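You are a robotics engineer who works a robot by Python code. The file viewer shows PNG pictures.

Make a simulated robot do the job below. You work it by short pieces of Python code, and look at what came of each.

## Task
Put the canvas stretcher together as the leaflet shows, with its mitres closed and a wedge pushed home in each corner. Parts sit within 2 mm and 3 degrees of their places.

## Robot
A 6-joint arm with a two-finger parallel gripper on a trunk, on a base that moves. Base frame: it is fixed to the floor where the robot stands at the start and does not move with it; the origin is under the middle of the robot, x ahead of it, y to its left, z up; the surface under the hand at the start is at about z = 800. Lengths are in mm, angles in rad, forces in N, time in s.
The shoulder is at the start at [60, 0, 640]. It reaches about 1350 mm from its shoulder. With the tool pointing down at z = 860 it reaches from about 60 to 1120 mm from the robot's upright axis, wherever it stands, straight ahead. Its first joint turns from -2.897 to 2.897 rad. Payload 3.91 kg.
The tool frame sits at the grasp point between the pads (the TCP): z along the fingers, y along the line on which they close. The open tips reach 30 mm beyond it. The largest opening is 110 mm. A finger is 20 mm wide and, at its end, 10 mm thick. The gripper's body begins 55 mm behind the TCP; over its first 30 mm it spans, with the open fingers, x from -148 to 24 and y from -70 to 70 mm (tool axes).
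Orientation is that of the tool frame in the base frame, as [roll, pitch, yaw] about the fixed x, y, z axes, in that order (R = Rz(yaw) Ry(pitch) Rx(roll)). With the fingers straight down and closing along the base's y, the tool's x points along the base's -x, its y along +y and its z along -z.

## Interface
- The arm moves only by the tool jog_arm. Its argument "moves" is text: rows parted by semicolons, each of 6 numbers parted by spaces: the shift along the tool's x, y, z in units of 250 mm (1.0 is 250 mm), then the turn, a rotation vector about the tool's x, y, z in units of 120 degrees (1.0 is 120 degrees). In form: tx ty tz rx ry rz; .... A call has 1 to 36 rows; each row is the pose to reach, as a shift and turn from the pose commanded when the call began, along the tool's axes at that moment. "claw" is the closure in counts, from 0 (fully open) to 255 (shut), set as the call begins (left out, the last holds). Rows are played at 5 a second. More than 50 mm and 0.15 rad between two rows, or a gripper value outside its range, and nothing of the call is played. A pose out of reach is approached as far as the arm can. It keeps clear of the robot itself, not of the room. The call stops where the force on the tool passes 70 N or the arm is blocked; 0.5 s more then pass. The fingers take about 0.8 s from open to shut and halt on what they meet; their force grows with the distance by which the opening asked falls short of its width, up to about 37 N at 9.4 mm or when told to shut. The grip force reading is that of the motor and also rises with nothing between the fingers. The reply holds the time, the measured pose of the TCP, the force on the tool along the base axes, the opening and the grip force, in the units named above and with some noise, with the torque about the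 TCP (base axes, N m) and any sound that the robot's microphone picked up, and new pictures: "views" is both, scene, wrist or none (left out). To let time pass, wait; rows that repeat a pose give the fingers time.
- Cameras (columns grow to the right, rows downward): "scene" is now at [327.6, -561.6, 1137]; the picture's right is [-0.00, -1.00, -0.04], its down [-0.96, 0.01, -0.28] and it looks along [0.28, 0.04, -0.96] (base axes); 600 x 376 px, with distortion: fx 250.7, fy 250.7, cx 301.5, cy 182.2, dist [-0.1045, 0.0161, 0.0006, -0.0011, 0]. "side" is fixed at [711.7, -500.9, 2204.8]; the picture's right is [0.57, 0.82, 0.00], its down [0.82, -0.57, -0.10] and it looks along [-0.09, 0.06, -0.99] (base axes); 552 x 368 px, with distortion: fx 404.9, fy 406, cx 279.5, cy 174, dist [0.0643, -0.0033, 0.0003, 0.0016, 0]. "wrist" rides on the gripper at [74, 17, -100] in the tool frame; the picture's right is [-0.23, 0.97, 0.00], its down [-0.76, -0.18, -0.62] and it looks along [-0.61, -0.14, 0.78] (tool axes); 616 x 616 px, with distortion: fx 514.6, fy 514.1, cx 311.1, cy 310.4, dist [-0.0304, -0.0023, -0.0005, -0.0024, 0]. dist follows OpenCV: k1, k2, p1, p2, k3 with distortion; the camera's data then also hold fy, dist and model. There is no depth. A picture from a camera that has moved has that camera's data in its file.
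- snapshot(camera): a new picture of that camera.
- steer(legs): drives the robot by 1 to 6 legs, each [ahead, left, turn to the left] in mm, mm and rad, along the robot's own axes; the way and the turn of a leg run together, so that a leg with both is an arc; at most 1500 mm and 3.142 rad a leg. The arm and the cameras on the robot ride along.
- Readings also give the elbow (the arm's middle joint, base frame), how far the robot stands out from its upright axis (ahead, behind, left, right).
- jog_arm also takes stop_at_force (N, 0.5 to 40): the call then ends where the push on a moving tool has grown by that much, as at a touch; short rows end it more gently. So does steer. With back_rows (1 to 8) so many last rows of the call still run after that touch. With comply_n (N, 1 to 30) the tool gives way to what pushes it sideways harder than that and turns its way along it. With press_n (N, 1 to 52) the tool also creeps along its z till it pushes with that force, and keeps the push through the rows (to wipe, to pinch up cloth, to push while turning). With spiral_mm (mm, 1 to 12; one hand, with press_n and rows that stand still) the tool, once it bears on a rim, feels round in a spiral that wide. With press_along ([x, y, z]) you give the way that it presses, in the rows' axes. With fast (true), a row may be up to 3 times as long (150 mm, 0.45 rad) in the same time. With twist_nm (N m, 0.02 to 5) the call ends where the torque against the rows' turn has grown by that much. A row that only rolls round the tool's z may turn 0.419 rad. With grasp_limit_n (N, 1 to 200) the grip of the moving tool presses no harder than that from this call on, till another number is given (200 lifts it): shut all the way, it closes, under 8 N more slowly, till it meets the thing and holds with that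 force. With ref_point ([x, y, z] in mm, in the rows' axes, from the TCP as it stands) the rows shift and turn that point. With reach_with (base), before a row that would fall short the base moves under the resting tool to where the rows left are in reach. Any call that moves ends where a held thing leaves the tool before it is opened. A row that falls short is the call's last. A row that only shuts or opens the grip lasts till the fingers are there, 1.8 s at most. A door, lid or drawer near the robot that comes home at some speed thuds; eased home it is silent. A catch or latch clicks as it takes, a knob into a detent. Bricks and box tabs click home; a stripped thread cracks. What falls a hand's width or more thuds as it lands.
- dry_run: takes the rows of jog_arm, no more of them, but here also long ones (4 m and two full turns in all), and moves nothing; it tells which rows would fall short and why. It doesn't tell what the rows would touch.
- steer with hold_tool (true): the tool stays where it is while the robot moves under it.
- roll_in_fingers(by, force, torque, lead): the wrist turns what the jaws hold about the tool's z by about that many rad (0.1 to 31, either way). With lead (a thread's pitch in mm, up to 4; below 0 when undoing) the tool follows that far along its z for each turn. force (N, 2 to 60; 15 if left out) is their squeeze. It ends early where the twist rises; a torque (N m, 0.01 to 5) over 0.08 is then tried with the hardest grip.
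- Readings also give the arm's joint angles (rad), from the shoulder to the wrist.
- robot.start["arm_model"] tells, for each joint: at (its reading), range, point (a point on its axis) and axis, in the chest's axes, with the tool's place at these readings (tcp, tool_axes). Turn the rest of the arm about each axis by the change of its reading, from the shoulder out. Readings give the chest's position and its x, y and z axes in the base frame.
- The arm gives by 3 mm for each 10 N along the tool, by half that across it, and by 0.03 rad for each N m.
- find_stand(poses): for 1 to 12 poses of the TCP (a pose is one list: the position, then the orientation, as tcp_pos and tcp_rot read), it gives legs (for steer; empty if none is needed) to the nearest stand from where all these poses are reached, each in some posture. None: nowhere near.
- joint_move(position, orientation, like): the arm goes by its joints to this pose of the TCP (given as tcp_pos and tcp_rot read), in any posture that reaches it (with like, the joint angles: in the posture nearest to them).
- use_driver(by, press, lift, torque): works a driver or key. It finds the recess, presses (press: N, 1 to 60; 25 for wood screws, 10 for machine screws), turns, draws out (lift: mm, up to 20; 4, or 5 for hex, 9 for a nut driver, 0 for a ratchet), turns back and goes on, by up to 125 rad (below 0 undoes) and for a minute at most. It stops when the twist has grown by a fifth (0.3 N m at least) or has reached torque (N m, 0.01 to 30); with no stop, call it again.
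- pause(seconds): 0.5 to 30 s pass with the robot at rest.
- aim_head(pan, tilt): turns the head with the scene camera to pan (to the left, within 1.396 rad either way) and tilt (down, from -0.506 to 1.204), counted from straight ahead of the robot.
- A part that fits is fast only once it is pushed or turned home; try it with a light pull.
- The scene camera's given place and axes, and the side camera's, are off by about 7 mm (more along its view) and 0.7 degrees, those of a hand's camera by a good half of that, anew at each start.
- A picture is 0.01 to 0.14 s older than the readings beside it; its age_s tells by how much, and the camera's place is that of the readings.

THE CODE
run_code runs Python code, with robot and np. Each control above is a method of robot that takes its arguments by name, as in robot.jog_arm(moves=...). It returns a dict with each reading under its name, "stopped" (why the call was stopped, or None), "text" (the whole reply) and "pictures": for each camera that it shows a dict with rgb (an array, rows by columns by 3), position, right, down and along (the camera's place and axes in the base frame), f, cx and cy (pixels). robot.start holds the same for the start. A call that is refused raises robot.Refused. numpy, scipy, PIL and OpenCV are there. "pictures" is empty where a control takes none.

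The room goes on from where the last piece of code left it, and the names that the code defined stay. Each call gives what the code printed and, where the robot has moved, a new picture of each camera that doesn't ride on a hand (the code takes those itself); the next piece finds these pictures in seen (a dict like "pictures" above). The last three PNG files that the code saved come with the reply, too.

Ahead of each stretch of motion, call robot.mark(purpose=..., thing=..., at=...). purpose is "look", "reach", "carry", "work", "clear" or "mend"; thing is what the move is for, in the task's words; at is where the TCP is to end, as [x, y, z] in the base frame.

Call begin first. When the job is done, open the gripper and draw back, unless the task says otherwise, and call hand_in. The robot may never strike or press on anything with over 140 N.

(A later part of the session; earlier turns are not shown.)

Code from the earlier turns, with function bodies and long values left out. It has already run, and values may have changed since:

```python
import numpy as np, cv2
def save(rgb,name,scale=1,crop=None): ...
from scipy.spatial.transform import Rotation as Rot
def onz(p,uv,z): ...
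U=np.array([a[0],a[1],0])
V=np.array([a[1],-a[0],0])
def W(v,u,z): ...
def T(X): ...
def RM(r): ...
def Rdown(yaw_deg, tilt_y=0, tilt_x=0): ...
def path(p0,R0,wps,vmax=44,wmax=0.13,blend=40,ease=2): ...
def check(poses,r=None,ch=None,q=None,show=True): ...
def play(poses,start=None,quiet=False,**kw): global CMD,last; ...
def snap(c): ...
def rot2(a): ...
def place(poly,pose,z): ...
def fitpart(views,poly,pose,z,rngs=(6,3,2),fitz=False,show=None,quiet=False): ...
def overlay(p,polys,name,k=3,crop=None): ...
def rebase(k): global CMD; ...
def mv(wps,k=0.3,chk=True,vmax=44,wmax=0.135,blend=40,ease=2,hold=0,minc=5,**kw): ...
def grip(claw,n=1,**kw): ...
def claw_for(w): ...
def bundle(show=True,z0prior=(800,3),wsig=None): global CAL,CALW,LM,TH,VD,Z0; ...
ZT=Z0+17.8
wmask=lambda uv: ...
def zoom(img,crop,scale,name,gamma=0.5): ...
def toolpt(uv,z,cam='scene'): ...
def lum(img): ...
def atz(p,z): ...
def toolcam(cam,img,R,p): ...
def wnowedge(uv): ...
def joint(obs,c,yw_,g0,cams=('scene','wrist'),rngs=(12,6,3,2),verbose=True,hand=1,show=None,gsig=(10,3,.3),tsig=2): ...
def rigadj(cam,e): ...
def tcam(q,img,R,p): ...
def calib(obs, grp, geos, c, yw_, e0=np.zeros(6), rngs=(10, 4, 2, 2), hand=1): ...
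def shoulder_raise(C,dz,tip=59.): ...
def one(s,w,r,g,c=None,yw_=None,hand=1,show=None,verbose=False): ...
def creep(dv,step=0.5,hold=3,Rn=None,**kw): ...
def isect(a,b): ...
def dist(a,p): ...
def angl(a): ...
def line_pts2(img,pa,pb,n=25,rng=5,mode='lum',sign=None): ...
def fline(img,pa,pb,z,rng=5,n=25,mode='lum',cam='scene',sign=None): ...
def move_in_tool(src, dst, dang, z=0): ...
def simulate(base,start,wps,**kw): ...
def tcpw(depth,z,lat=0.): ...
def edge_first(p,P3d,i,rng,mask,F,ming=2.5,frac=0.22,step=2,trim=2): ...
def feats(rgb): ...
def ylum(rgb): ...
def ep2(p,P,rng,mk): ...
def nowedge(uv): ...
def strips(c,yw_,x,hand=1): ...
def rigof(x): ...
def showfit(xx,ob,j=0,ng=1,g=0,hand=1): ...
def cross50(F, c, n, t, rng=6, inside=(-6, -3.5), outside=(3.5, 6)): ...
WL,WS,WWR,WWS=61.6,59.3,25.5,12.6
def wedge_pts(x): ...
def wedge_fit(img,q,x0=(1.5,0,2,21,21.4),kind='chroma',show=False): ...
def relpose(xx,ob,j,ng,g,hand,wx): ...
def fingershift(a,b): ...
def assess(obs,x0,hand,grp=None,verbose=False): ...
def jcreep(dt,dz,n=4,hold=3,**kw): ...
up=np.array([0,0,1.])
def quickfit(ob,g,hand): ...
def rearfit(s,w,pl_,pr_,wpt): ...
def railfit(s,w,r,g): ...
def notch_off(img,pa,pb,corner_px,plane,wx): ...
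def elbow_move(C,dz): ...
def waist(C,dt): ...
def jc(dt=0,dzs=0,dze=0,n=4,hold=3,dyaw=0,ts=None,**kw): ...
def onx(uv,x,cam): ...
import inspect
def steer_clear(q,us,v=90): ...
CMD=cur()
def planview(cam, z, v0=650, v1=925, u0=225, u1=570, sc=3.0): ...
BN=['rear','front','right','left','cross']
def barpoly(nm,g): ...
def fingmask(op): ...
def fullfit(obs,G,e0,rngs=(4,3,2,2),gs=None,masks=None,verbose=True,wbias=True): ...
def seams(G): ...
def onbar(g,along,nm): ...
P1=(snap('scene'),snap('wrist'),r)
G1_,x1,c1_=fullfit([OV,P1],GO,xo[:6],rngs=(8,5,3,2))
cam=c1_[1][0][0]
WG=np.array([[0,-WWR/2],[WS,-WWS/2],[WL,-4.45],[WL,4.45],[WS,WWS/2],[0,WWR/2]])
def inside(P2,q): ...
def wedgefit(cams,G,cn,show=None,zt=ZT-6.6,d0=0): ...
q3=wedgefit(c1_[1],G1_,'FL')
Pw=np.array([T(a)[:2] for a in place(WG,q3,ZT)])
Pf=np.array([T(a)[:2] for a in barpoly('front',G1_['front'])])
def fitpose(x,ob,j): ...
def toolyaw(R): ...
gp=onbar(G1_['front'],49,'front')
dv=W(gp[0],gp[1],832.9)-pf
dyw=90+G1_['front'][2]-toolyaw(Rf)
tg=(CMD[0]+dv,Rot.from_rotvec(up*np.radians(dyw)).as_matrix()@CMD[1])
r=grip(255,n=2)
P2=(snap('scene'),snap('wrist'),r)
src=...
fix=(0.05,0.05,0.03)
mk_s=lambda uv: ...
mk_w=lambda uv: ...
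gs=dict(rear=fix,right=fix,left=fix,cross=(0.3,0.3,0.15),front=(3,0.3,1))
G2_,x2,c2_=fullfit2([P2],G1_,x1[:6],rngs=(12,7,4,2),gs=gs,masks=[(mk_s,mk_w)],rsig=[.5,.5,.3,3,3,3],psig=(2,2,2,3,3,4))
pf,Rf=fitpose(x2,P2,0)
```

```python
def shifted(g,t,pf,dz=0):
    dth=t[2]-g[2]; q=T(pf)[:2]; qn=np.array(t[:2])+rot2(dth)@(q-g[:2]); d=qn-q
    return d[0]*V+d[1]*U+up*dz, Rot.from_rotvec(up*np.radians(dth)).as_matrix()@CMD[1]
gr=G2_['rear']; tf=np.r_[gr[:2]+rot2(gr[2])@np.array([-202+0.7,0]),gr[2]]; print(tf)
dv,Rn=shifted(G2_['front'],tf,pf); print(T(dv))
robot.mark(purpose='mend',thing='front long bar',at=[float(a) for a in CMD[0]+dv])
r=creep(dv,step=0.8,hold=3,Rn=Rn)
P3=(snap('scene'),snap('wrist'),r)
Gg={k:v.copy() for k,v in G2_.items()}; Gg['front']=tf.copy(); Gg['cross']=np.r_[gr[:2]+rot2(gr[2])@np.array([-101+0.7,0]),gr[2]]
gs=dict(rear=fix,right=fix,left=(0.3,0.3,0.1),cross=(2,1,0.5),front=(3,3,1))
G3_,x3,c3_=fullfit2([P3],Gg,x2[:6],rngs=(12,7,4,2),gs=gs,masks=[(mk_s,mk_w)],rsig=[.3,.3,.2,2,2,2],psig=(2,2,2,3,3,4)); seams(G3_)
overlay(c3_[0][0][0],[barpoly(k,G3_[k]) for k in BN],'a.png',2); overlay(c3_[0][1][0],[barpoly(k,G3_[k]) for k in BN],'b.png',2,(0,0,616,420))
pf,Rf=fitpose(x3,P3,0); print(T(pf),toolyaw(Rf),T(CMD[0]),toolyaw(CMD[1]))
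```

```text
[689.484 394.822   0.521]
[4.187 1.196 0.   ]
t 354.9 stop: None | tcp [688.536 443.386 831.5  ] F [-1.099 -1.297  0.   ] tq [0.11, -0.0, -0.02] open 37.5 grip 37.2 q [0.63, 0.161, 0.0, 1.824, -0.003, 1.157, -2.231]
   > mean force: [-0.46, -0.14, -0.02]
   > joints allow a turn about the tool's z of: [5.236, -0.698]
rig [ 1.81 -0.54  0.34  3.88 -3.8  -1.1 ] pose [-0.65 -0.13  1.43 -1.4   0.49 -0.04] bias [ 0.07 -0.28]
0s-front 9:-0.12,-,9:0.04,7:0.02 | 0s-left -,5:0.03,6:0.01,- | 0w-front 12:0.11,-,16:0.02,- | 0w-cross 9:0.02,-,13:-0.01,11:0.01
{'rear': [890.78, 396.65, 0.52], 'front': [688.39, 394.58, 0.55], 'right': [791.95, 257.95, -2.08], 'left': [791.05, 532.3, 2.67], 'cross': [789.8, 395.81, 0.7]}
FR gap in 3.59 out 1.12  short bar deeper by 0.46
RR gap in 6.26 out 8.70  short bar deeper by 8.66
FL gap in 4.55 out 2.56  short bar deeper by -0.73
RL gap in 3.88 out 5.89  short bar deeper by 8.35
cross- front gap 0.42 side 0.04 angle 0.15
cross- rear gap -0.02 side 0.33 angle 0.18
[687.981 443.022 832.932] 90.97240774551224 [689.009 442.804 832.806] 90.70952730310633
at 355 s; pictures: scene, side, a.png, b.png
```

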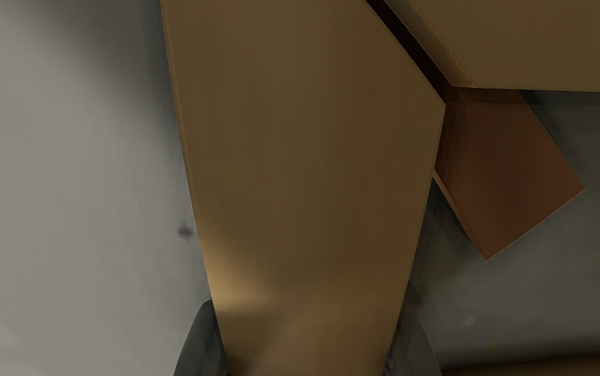

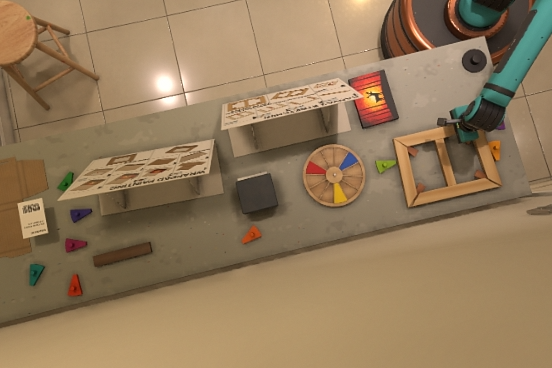

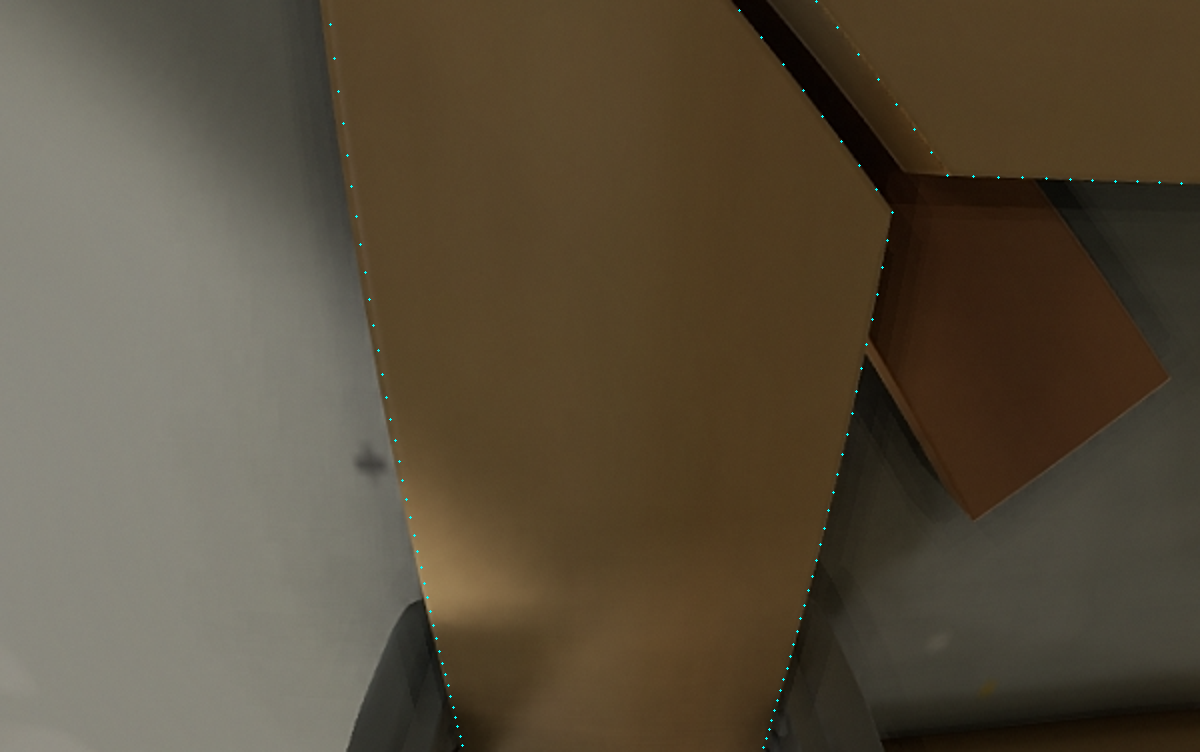

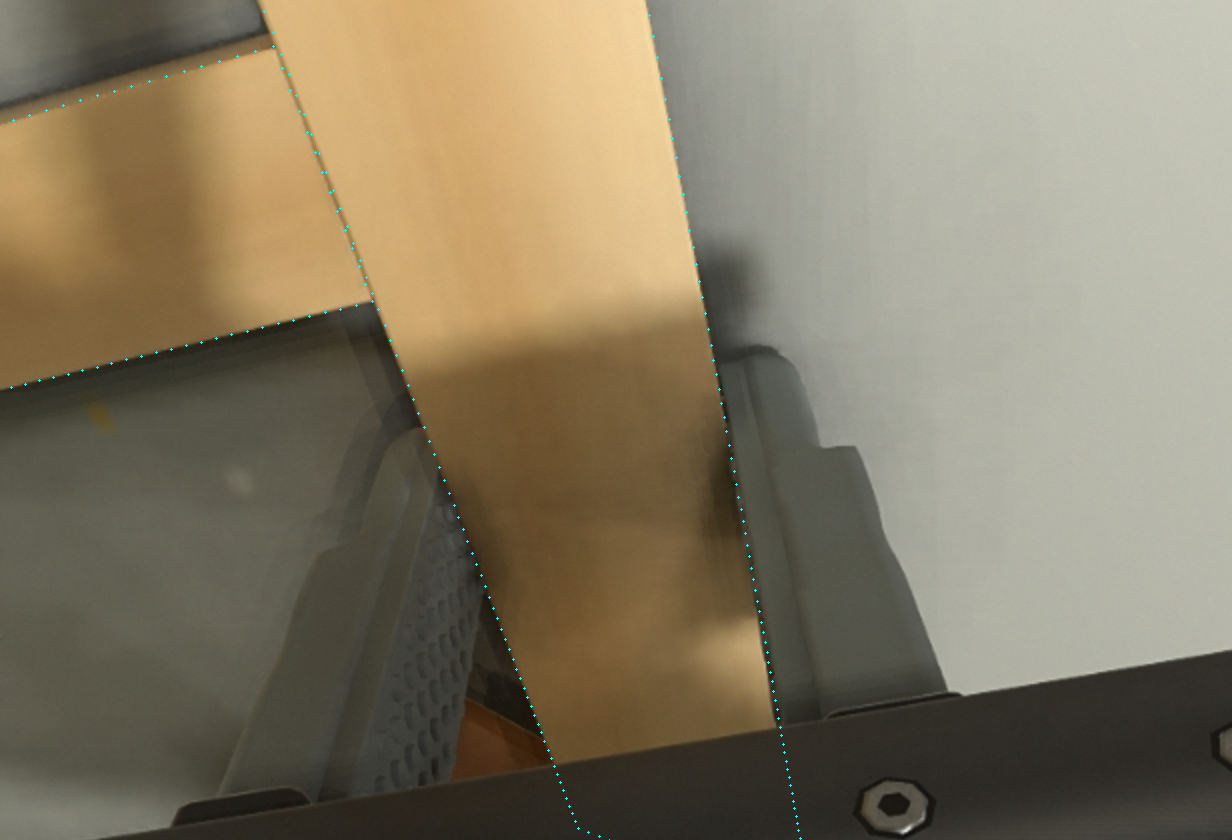

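```python
dv=V*0.8+U*0.2
r=creep(dv,step=0.4,hold=3)
P4=(snap('scene'),snap('wrist'),r)
G4_,x4,c4_=fullfit2([P4],G3_,x3[:6],rngs=(7,4,2),gs=gs,masks=[(mk_s,mk_w)],rsig=[.3,.3,.2,2,2,2],psig=(2,2,2,3,3,4)); seams(G4_)
pf,Rf=fitpose(x4,P4,0); print(T(pf),toolyaw(Rf),T(CMD[0]),toolyaw(CMD[1]))
zoom(P4[1],(60,0,260,200),4,'w.png',0.8)
```

```text
t 356.6 stop: None | tcp [690.95  443.269 831.5  ] F [-1.431 -0.461 -0.2  ] tq [0.02, 0.02, -0.02] open 37.5 grip 36.8 q [0.63, 0.162, 0.0, 1.822, 0.003, 1.154, -2.232]
   > mean force: [-0.02, -0.01, -0.02]
   > joints allow a turn about the tool's z of: [5.236, -0.698]
rig [ 1.79 -0.5   0.35  3.76 -3.85 -1.07] pose [-1.84  0.33  1.54 -0.26  0.07  0.13] bias [-0.   -0.22]
0s-left -,4:0.01,7:0.00,- | 0w-cross 10:0.07,-,13:0.05,-
{'rear': [890.78, 396.65, 0.52], 'front': [688.39, 394.58, 0.55], 'right': [791.95, 257.95, -2.08], 'left': [791.09, 532.29, 2.68], 'cross': [789.78, 396.1, 0.63]}
FR gap in 3.59 out 1.12  short bar deeper by 0.46
RR gap in 6.26 out 8.70  short bar deeper by 8.66
FL gap in 4.57 out 2.57  short bar deeper by -0.78
RL gap in 3.84 out 5.87  short bar deeper by 8.38
cross- front gap 0.40 side 0.43 angle 0.08
cross- rear gap -0.01 side 0.53 angle 0.11
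[689.122 442.896 833.038] 90.86748677325794 [689.809 443.004 832.806] 90.70952730310633
at 357 s; pictures: scene, side, w.png
```

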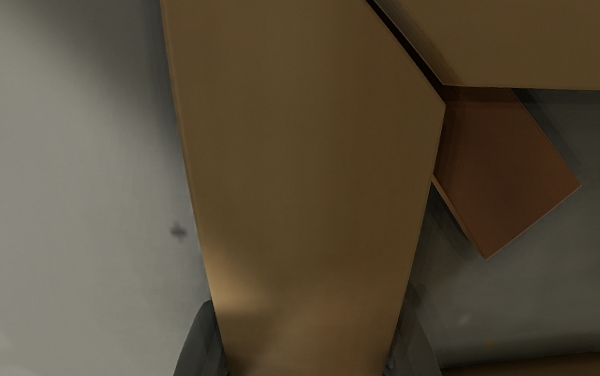

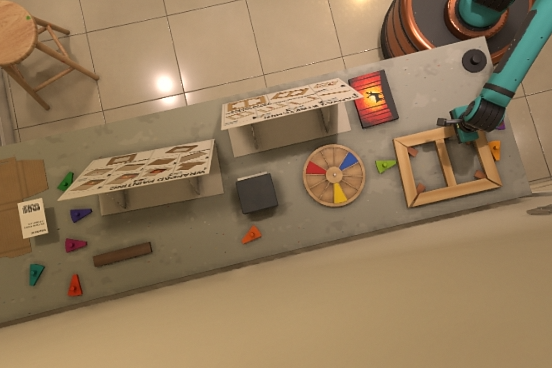

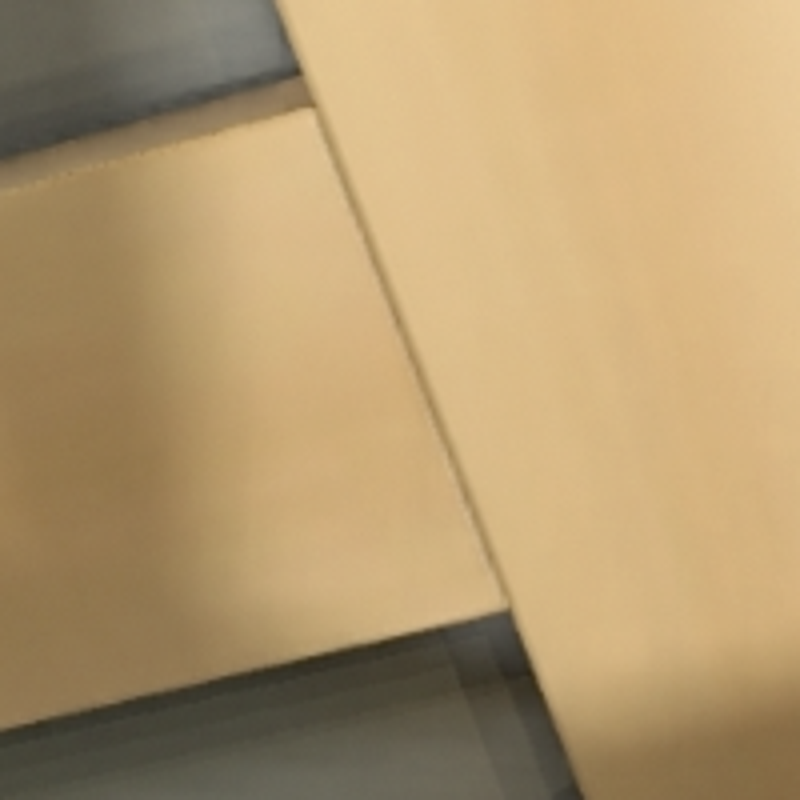

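```python
G4_['front']=G3_['front']+np.array([1.14,-0.1,-0.05]); G4_['cross']=np.array([790.6,395.8,0.6]); G4_['rear']=G3_['rear']+np.array([0.7,0,0])
p0,R0=CMD
gp=onbar(G4_['left'],19,'left'); Rg=Rdown(G4_['left'][2]); print(gp)
robot.mark(purpose='mend',thing='left short bar',at=[float(a) for a in W(gp[0],gp[1],876)])
ps=[CMD,CMD]+path(p0,R0,[(p0+up*42,R0),(W(760,490,915),Rdown(45)),(W(gp[0],gp[1],895),Rg),(W(gp[0],gp[1],878),Rg)],blend=22)
check(ps); r=play(ps+[ps[-1]]*2,start=CMD,claw=claw_for(50)); rebase(0.3)
Q1=(snap('scene'),snap('wrist'),r)
gs=dict(rear=(2,1,.5),right=fix,left=(0.1,0.1,0.05),cross=(1,1,0.3),front=(1,1,.3))
G5_,x5,c5_=fullfit2([Q1],G4_,x4[:6],rngs=(12,8,4,2),gs=gs,rsig=[1,1,.4,6,6,6],psig=(2,2,2,3,3,4)); seams(G5_)
overlay(c5_[0][0][0],[barpoly(k,G5_[k]) for k in BN],'a.png',2); overlay(c5_[0][1][0],[barpoly(k,G5_[k]) for k in BN],'b.png',2,(0,0,616,420))
pf,Rf=fitpose(x5,Q1,0); print(T(pf),toolyaw(Rf),T(CMD[0]),toolyaw(CMD[1]))
```

```text
[810.069 533.176]
n 18 ikerr 0.0 dq 0.14 q [0.43, 0.24, 0.0, 1.64, 0.0, 1.26, -0.49] {'leaf1': (256, 'cam', 3), 'leaf2': (707, 'cam', 0), 'box': (541, 'cam', 0), 'edge': (187, 'upper', 17), 'wall': (34, 'head', 16)} elbow [ 326.855  763.136 1206.185]
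t 361.3 stop: None | tcp [810.207 533.913 877.1  ] F [ 1.095 -0.318 -0.4  ] tq [-0.0, 0.03, 0.0] open 50.6 grip 0.1 q [0.428, 0.232, 0.0, 1.644, 0.003, 1.265, -0.494]
   > mean force: [-0.14, 0.3, -0.2]
   > joints allow a turn about the tool's z of: [3.491, -2.443]
rig [ 0.75 -1.06  0.16  2.61 -3.02 -3.64] pose [-0.45 -0.54  1.02  2.72  0.54  1.34] bias [-0.04 -0.15]
0s-rear -,16:0.01,26:-0.04,- | 0s-left 36:0.01,-,26:0.07,16:0.01 | 0s-cross 27:-0.02,-,30:-0.02,- | 0w-rear -,-,15:0.20,- | 0w-left 18:-0.00,-,18:0.02,- | 0w-cross -,11:0.02,13:0.01,-
{'rear': [891.97, 396.6, 0.67], 'front': [689.53, 394.48, 0.5], 'right': [791.95, 257.95, -2.08], 'left': [791.09, 532.29, 2.68], 'cross': [790.42, 396.09, 0.61]}
FR gap in 2.76 out 0.34  short bar deeper by 1.11
RR gap in 7.24 out 9.83  short bar deeper by 7.50
FL gap in 3.79 out 1.74  short bar deeper by 0.19
RL gap in 4.54 out 6.42  short bar deeper by 7.83
cross- front gap -0.10 side 0.57 angle 0.12
cross- rear gap 0.55 side 0.61 angle -0.06
[809.992 533.246 878.122] 2.8053785397042974 [810.11  533.397 877.73 ] 2.6958602676099934
at 361 s; pictures: scene, side, a.png, b.png
```

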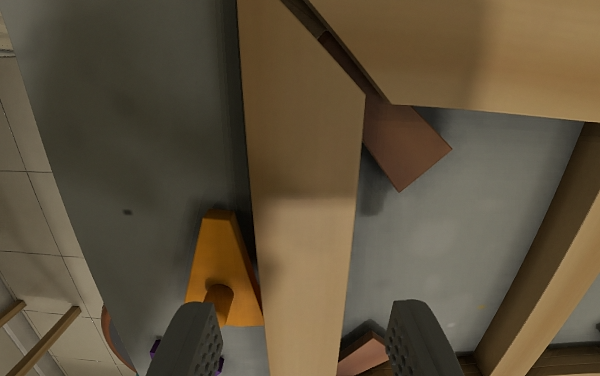

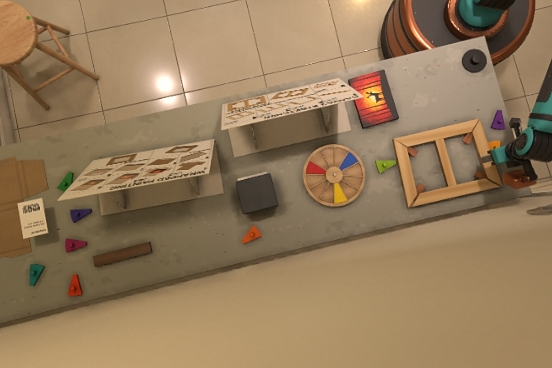

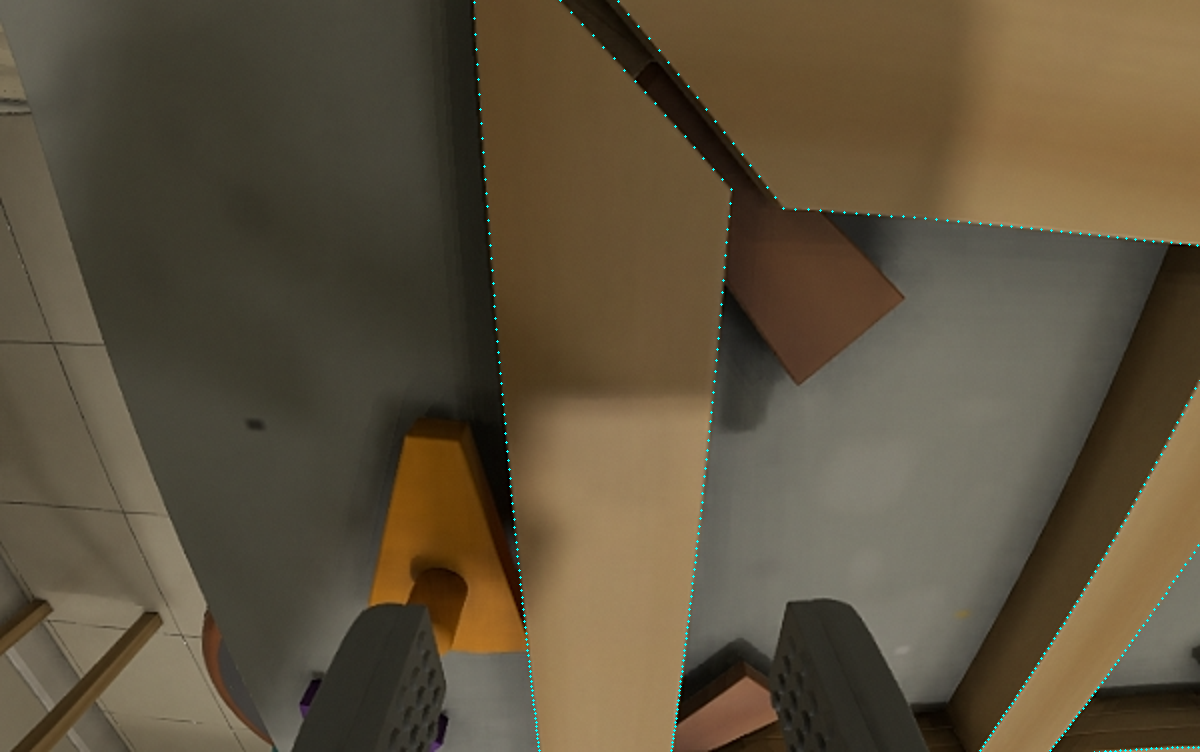

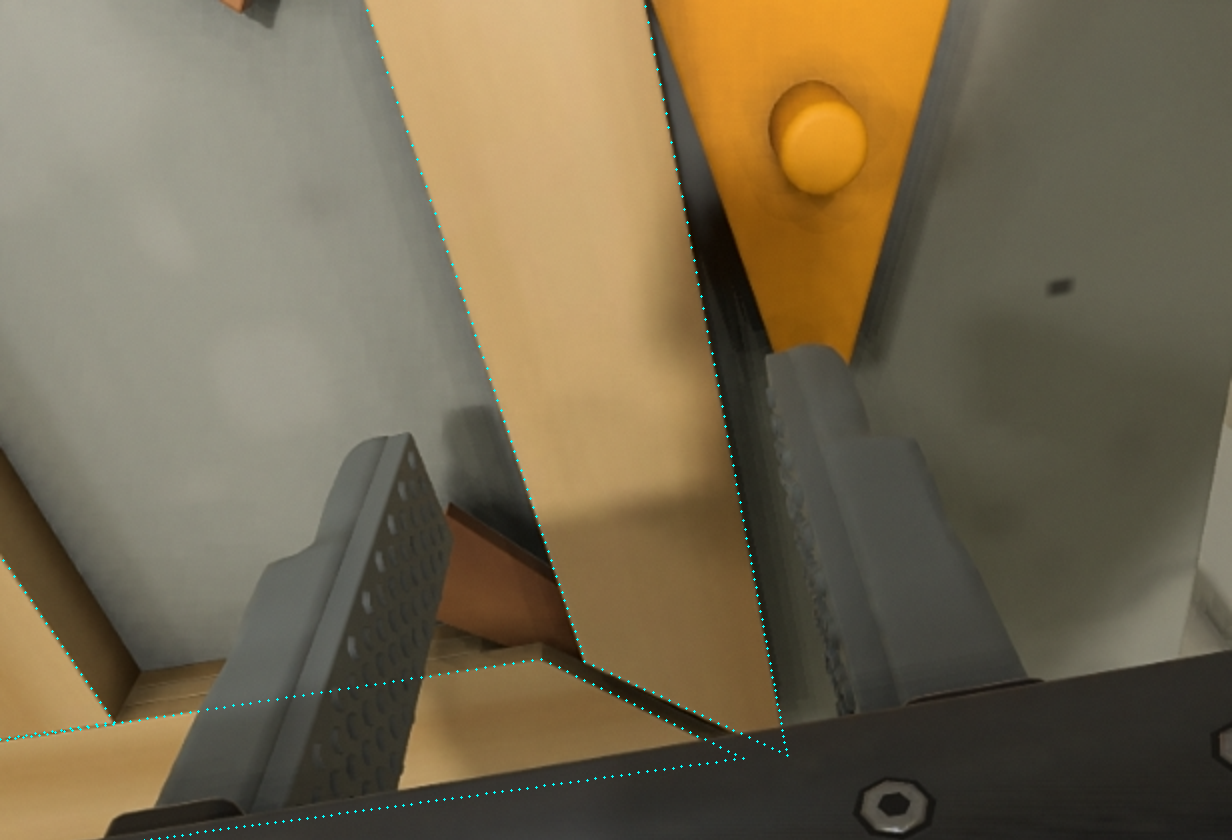

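```python
cs_,cw_=c5_[0][0][0],c5_[0][1][0]
b=[T(onz(cs_,uv,Z0)).ravel() for uv in ((208,209.5),(235,211))]; print('tip bottom',b)
for z in (808,810,812,814): print(z,[np.round(T(onz(cs_,uv,z)).ravel()[:2],1).tolist() for uv in ((202.5,217.5),(230.5,220.5))])
print('wrist edge',[np.round(T(onz(cw_,uv,811)).ravel()[:2],1).tolist() for uv in ((326,2),(386,175),(407,72),(425,180))])
print('wedge',[np.round(T(onz(cs_,uv,811.7)).ravel()[:2],1).tolist() for uv in ((399.5,192),(452,149),(363.5,146))])
print([np.round(T(q)[:2],1).tolist() for q in barpoly('left',G5_['left'])])
zoom(Q1[0],(170,190,290,340),6,'s.png',0.6)
```

```text
tip bottom [array([820.452, 576.78 , 800.097]), array([820.335, 564.386, 800.097])]
808 [[821.0, 576.4], [820.2, 564.4]]
810 [[822.2, 575.6], [821.5, 563.8]]
812 [[823.5, 574.7], [822.7, 563.3]]
814 [[824.7, 573.9], [824.0, 562.7]]
wrist edge [[758.5, 550.9], [815.1, 563.0], [782.0, 572.8], [819.5, 576.6]]
wedge [[838.4, 496.9], [856.8, 479.9], [855.9, 513.8]]
[[910.1, 556.9], [670.3, 545.7], [710.1, 509.5], [873.9, 517.1]]
at 361 s; pictures: s.png
```

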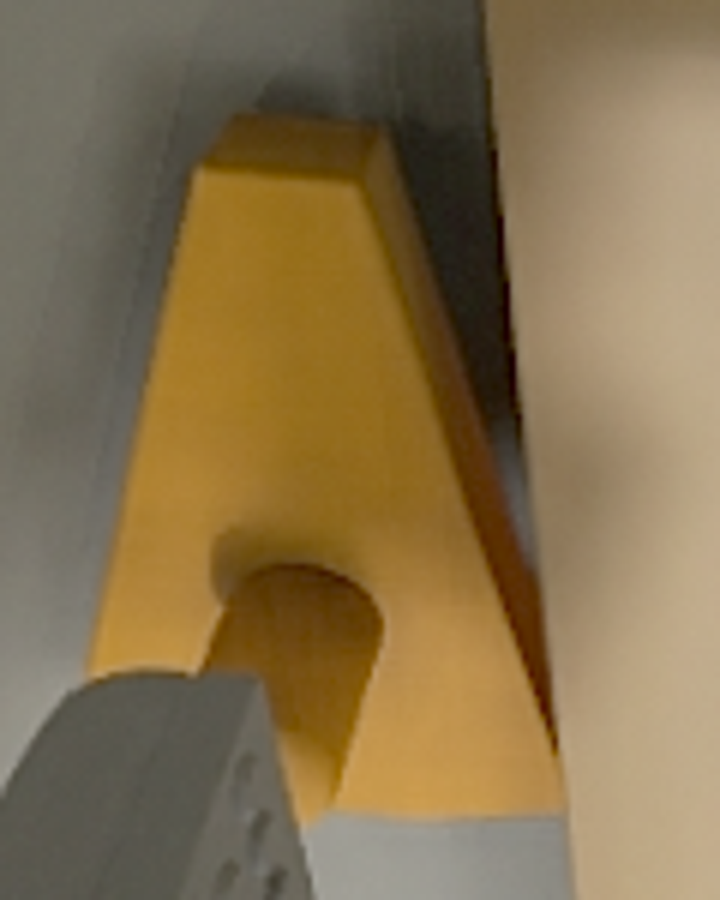

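```python
gp=onbar(G5_['left'],22,'left'); dv=W(gp[0],gp[1],841.2)-pf; dyw=G5_['left'][2]+0.3-toolyaw(Rf); print(T(dv),dyw)
tg=(CMD[0]+dv,Rot.from_rotvec(up*np.radians(dyw)).as_matrix()@CMD[1])
robot.mark(purpose='mend',thing='left short bar',at=[float(a) for a in tg[0]])
r=mv([tg],vmax=13,hold=2,k=0)
r=grip(255,n=2)
Q2=(snap('scene'),snap('wrist'),r)
mk_s2=lambda uv: not(uv[1]>290 and (170<uv[0]<240 or 372<uv[0]<445))
gs=dict(rear=fix,right=fix,left=(0.5,3,1),cross=fix,front=fix)
G6_,x6,c6_=fullfit2([Q2],G5_,x5[:6],rngs=(14,9,5,2),gs=gs,masks=[(mk_s2,mk_w)],rsig=[.5,.5,.3,3,3,3],psig=(2,2,2,3,3,4)); seams(G6_)
overlay(c6_[0][0][0],[barpoly(k,G6_[k]) for k in BN],'a.png',2); overlay(c6_[0][1][0],[barpoly(k,G6_[k]) for k in BN],'b.png',2,(0,0,616,420))
pf,Rf=fitpose(x6,Q2,0); print(T(pf),toolyaw(Rf),T(CMD[0]),toolyaw(CMD[1]))
```

```text
[  3.075   0.067 -36.922] 0.1717124201378062
n 7 ikerr 0.0 dq 0.02 q [0.43, 0.26, 0.0, 1.69, 0.0, 1.2, -0.49] {'leaf1': (420, 'body', 0), 'leaf2': (834, 'body', 0), 'box': (656, 'body', 4), 'edge': (183, 'upper', 3), 'wall': (31, 'head', 3)} elbow [ 337.696  758.921 1202.263]
t 363.2 stop: None | tcp [813.771 533.069 840.6  ] F [-0.075 -0.353 -0.1  ] tq [-0.02, 0.05, -0.02] open 50.6 grip 0.1 q [0.426, 0.253, 0.0, 1.684, 0.003, 1.203, -0.492]
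   > mean force: [0.17, -0.09, -0.32]
   > joints allow a turn about the tool's z of: [3.491, -2.443]
   off by [ 0.586 -0.395 -0.208] [3.774 0.895 2.571]
t 364.1 stop: None | tcp [813.381 533.237 840.3  ] F [ 0.91   0.146 -0.1  ] tq [0.05, -0.02, -0.01] open 37.4 grip 36.8 q [0.426, 0.253, 0.0, 1.686, 0.002, 1.201, -0.49]
   > mean force: [-0.02, -0.03, 0.21]
   > joints allow a turn about the tool's z of: [3.491, -2.443]
rig [ 0.74 -1.15  0.26  2.67 -2.24 -2.09] pose [0.13 0.09 0.15 0.12 2.54 0.27] bias [-0.05 -0.02]
0s-rear -,12:-0.01,6:0.00,- | 0s-left 20:-0.01,-,16:-0.03,12:0.03 | 0w-left 13:0.02,-,19:0.04,- | 0w-cross -,-,2:-0.07,-
{'rear': [891.98, 396.59, 0.67], 'front': [689.53, 394.48, 0.5], 'right': [791.95, 257.95, -2.08], 'left': [790.79, 532.44, 2.59], 'cross': [790.42, 396.1, 0.61]}
FR gap in 2.76 out 0.34  short bar deeper by 1.11
RR gap in 7.24 out 9.82  short bar deeper by 7.50
FL gap in 3.75 out 1.80  short bar deeper by 0.63
RL gap in 4.79 out 6.59  short bar deeper by 7.62
cross- front gap -0.10 side 0.57 angle 0.12
cross- rear gap 0.55 side 0.61 angle -0.05
[813.467 533.371 840.446] 2.85823339298394 [813.185 533.464 840.808] 2.867572687747792
at 364 s; pictures: scene, side, a.png, b.png
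```

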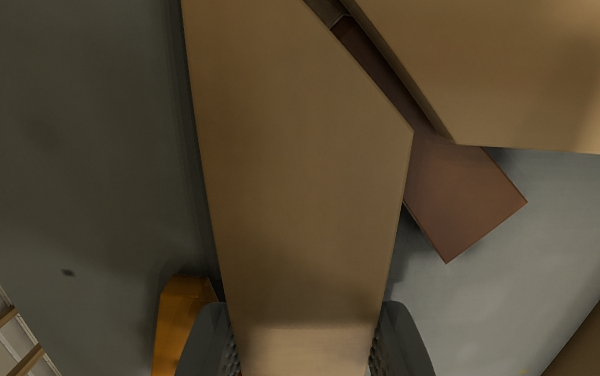

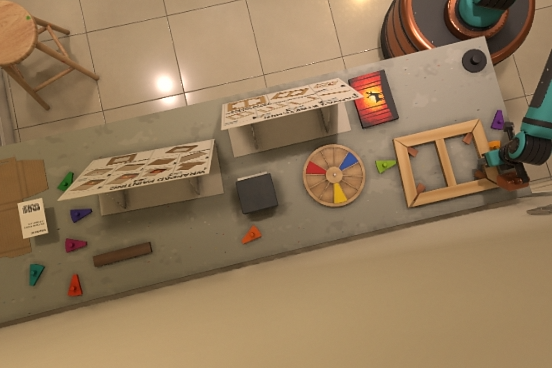

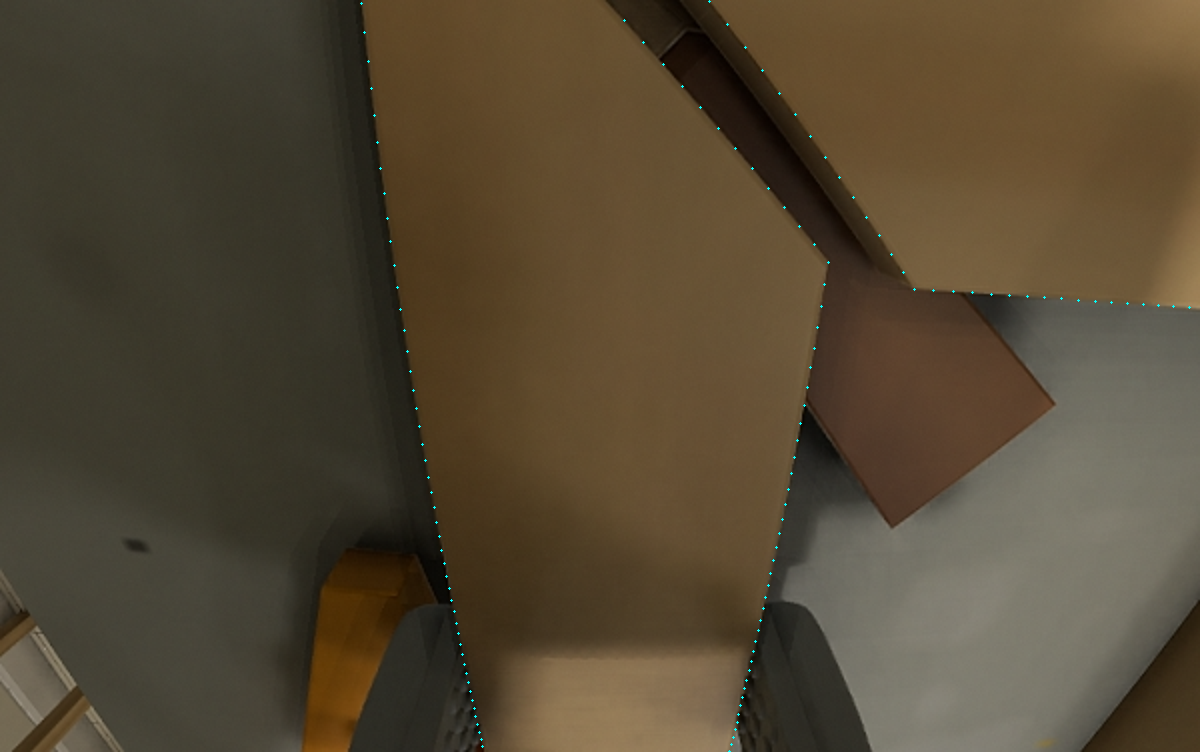

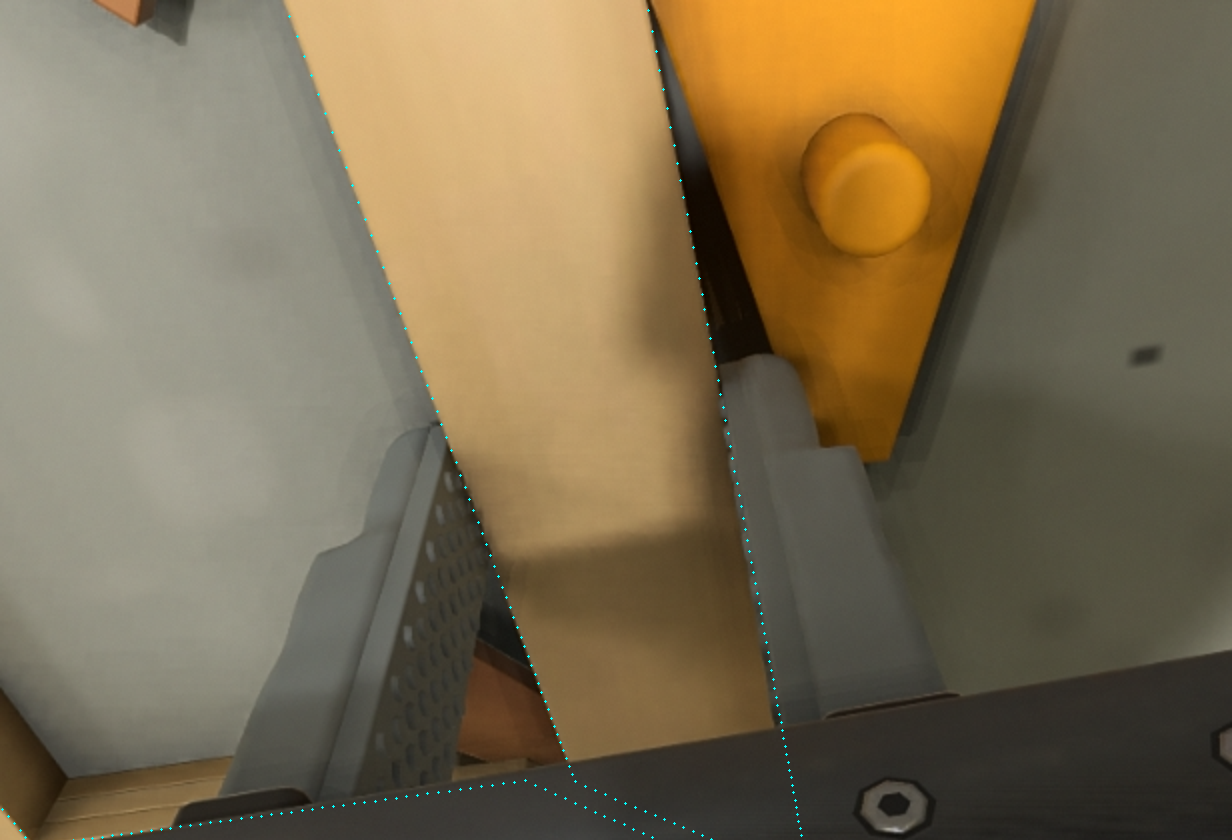

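```python
tl_=np.array([789.5,527.1,0.6])
dv,Rn=shifted(G6_['left'],tl_,pf); print(T(dv))
robot.mark(purpose='mend',thing='left short bar',at=[float(a) for a in CMD[0]+dv])
r=creep(dv,step=0.9,hold=3,Rn=Rn)
Q3=(snap('scene'),snap('wrist'),r)
Gg={k:v.copy() for k,v in G6_.items()}; Gg['left']=tl_.copy()
gs=dict(rear=fix,right=fix,left=(3,3,1),cross=fix,front=fix)
G7_,x7,c7_=fullfit2([Q3],Gg,x6[:6],rngs=(14,9,5,3,2),gs=gs,masks=[(mk_s2,mk_w)],rsig=[.3,.3,.2,2,2,2],psig=(2,2,2,3,3,4)); seams(G7_)
overlay(c7_[0][0][0],[barpoly(k,G7_[k]) for k in BN],'a.png',2); overlay(c7_[0][1][0],[barpoly(k,G7_[k]) for k in BN],'b.png',2,(0,0,616,420))
pf,Rf=fitpose(x7,Q3,0); print(T(pf),toolyaw(Rf),T(CMD[0]),toolyaw(CMD[1]))
```

```text
[-1.273 -6.129  0.   ]
t 366.2 stop: None | tcp [812.272 527.093 840.2  ] F [ 1.077 -0.002  1.   ] tq [0.01, -0.02, 0.02] open 37.4 grip 37.4 q [0.433, 0.255, 0.0, 1.682, 0.0, 1.203, -0.466]
   > mean force: [0.01, 0.08, 0.47]
   > joints allow a turn about the tool's z of: [3.316, -2.443]
rig [ 0.74 -1.16  0.29  2.54 -1.89 -1.97] pose [0.06 0.06 0.3  0.3  1.81 1.2 ] bias [-0.03  0.02]
0s-rear -,11:0.02,8:0.02,- | 0s-left 20:-0.02,-,16:-0.02,12:0.01 | 0w-left 13:0.01,-,20:0.02,- | 0w-cross -,-,5:-0.05,-
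{'rear': [891.98, 396.59, 0.67], 'front': [689.53, 394.48, 0.5], 'right': [791.95, 257.95, -2.08], 'left': [789.55, 526.94, 0.76], 'cross': [790.42, 396.1, 0.62]}
FR gap in 2.76 out 0.34  short bar deeper by 1.11
RR gap in 7.24 out 9.82  short bar deeper by 7.50
FL gap in 0.33 out 0.09  short bar deeper by -0.03
RL gap in 0.38 out 0.46  short bar deeper by 0.56
cross- front gap -0.10 side 0.57 angle 0.12
cross- rear gap 0.55 side 0.61 angle -0.05
[812.307 527.176 840.495] 1.0213010544178345 [811.912 527.335 840.808] 0.8814459817076434
at 366 s; pictures: scene, side, a.png, b.png
```

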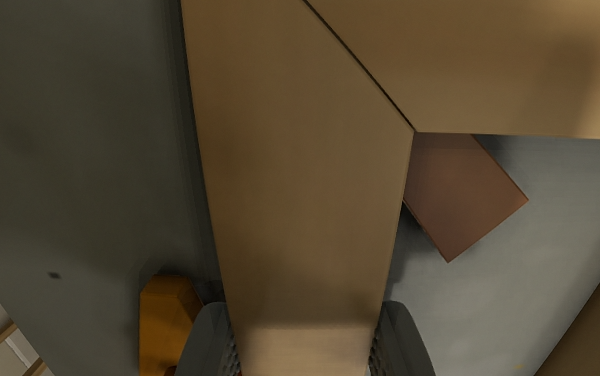

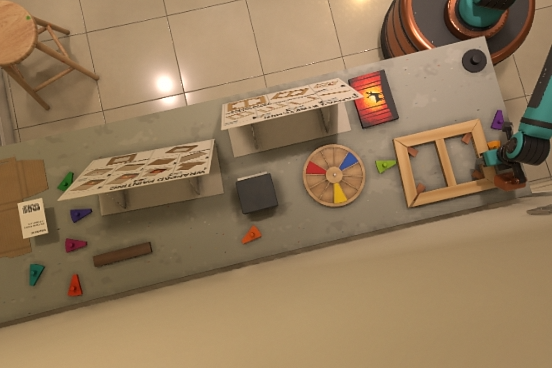

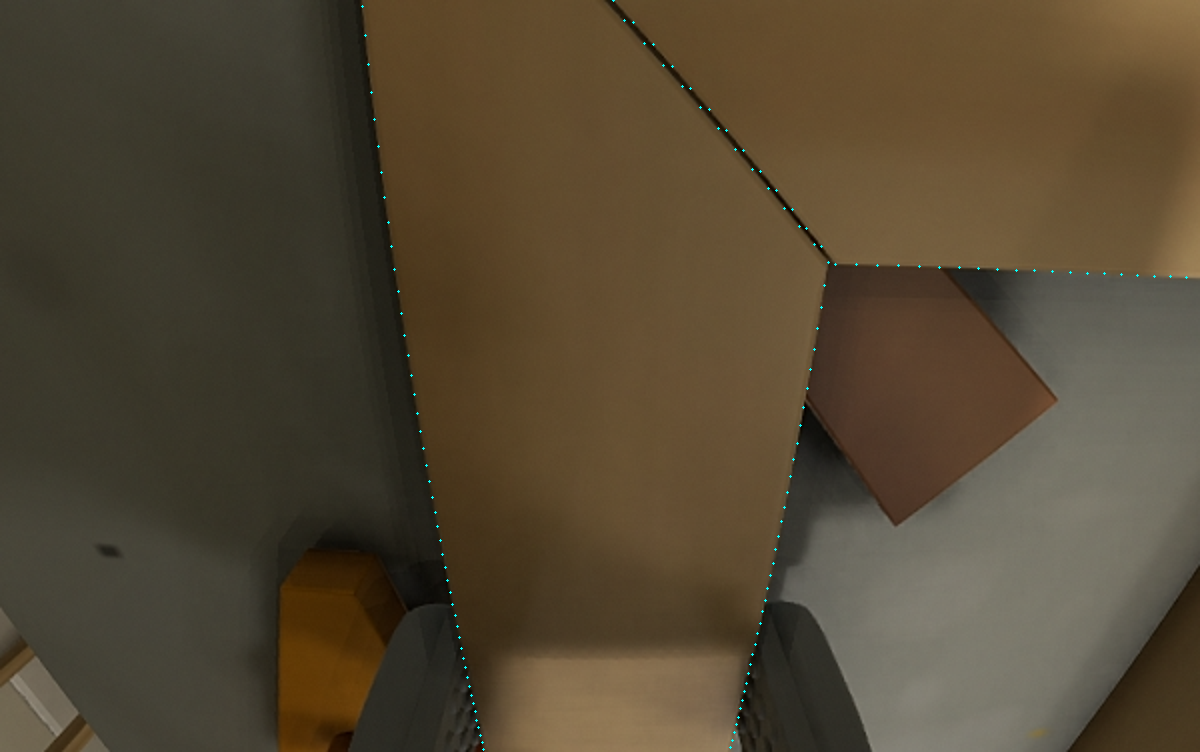

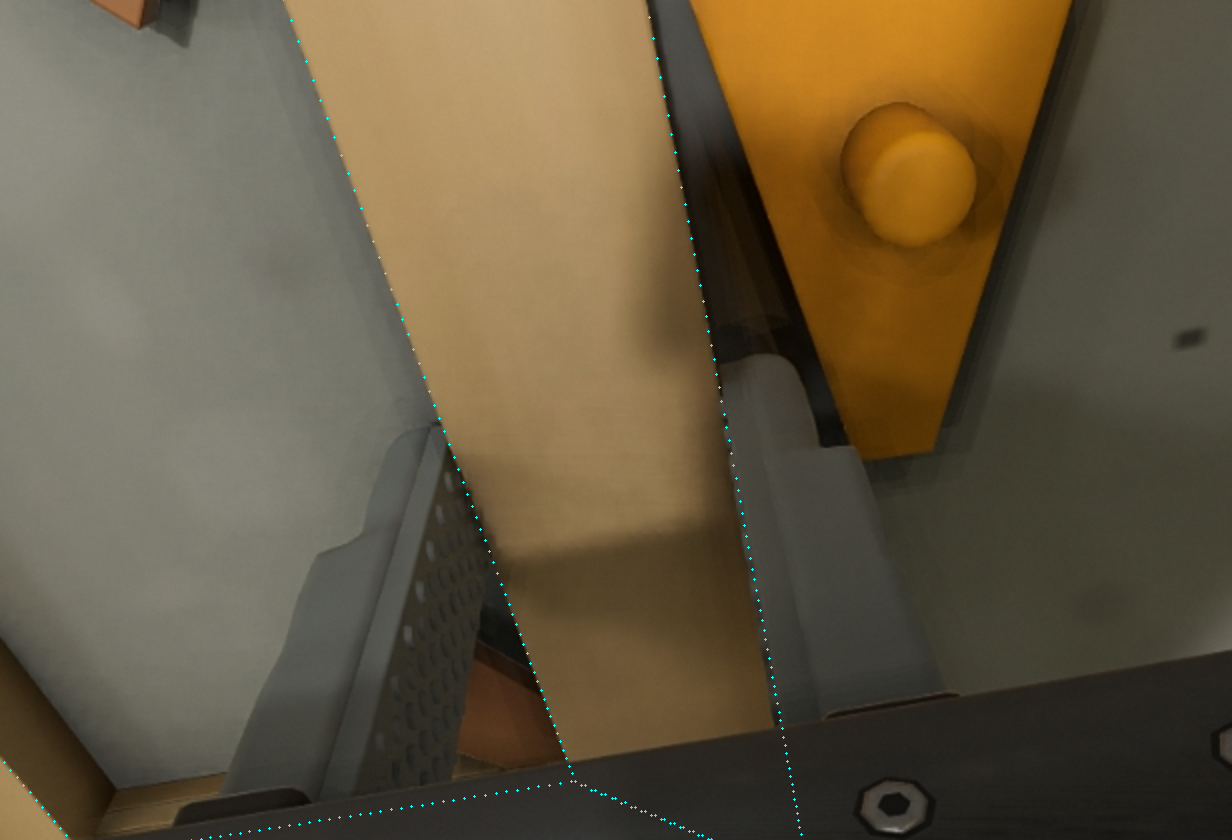

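```python
dv,Rn=shifted(G7_['left'],np.array([789.6,526.5,0.65]),pf); print(T(dv))
r=creep(dv,step=0.3,hold=3,Rn=Rn)
Q4=(snap('scene'),snap('wrist'),r)
zoom(Q4[0],(250,0,560,280),3,'s.png',0.7)
print(toolpt([(414.5,132)],22.5))
```

```text
[ 0.05  -0.479  0.   ]
t 367.6 stop: None | tcp [813.033 527.073 839.9  ] F [-0.243 -0.742 -1.2  ] tq [-0.05, -0.03, 0.04] open 37.4 grip 36.6 q [0.433, 0.257, 0.0, 1.681, 0.0, 1.203, -0.466]
   > mean force: [0.03, 0.18, 0.1]
   > joints allow a turn about the tool's z of: [3.316, -2.443]
[[-57.874 -19.843  22.5  ]]
at 368 s; pictures: scene, side, s.png
```

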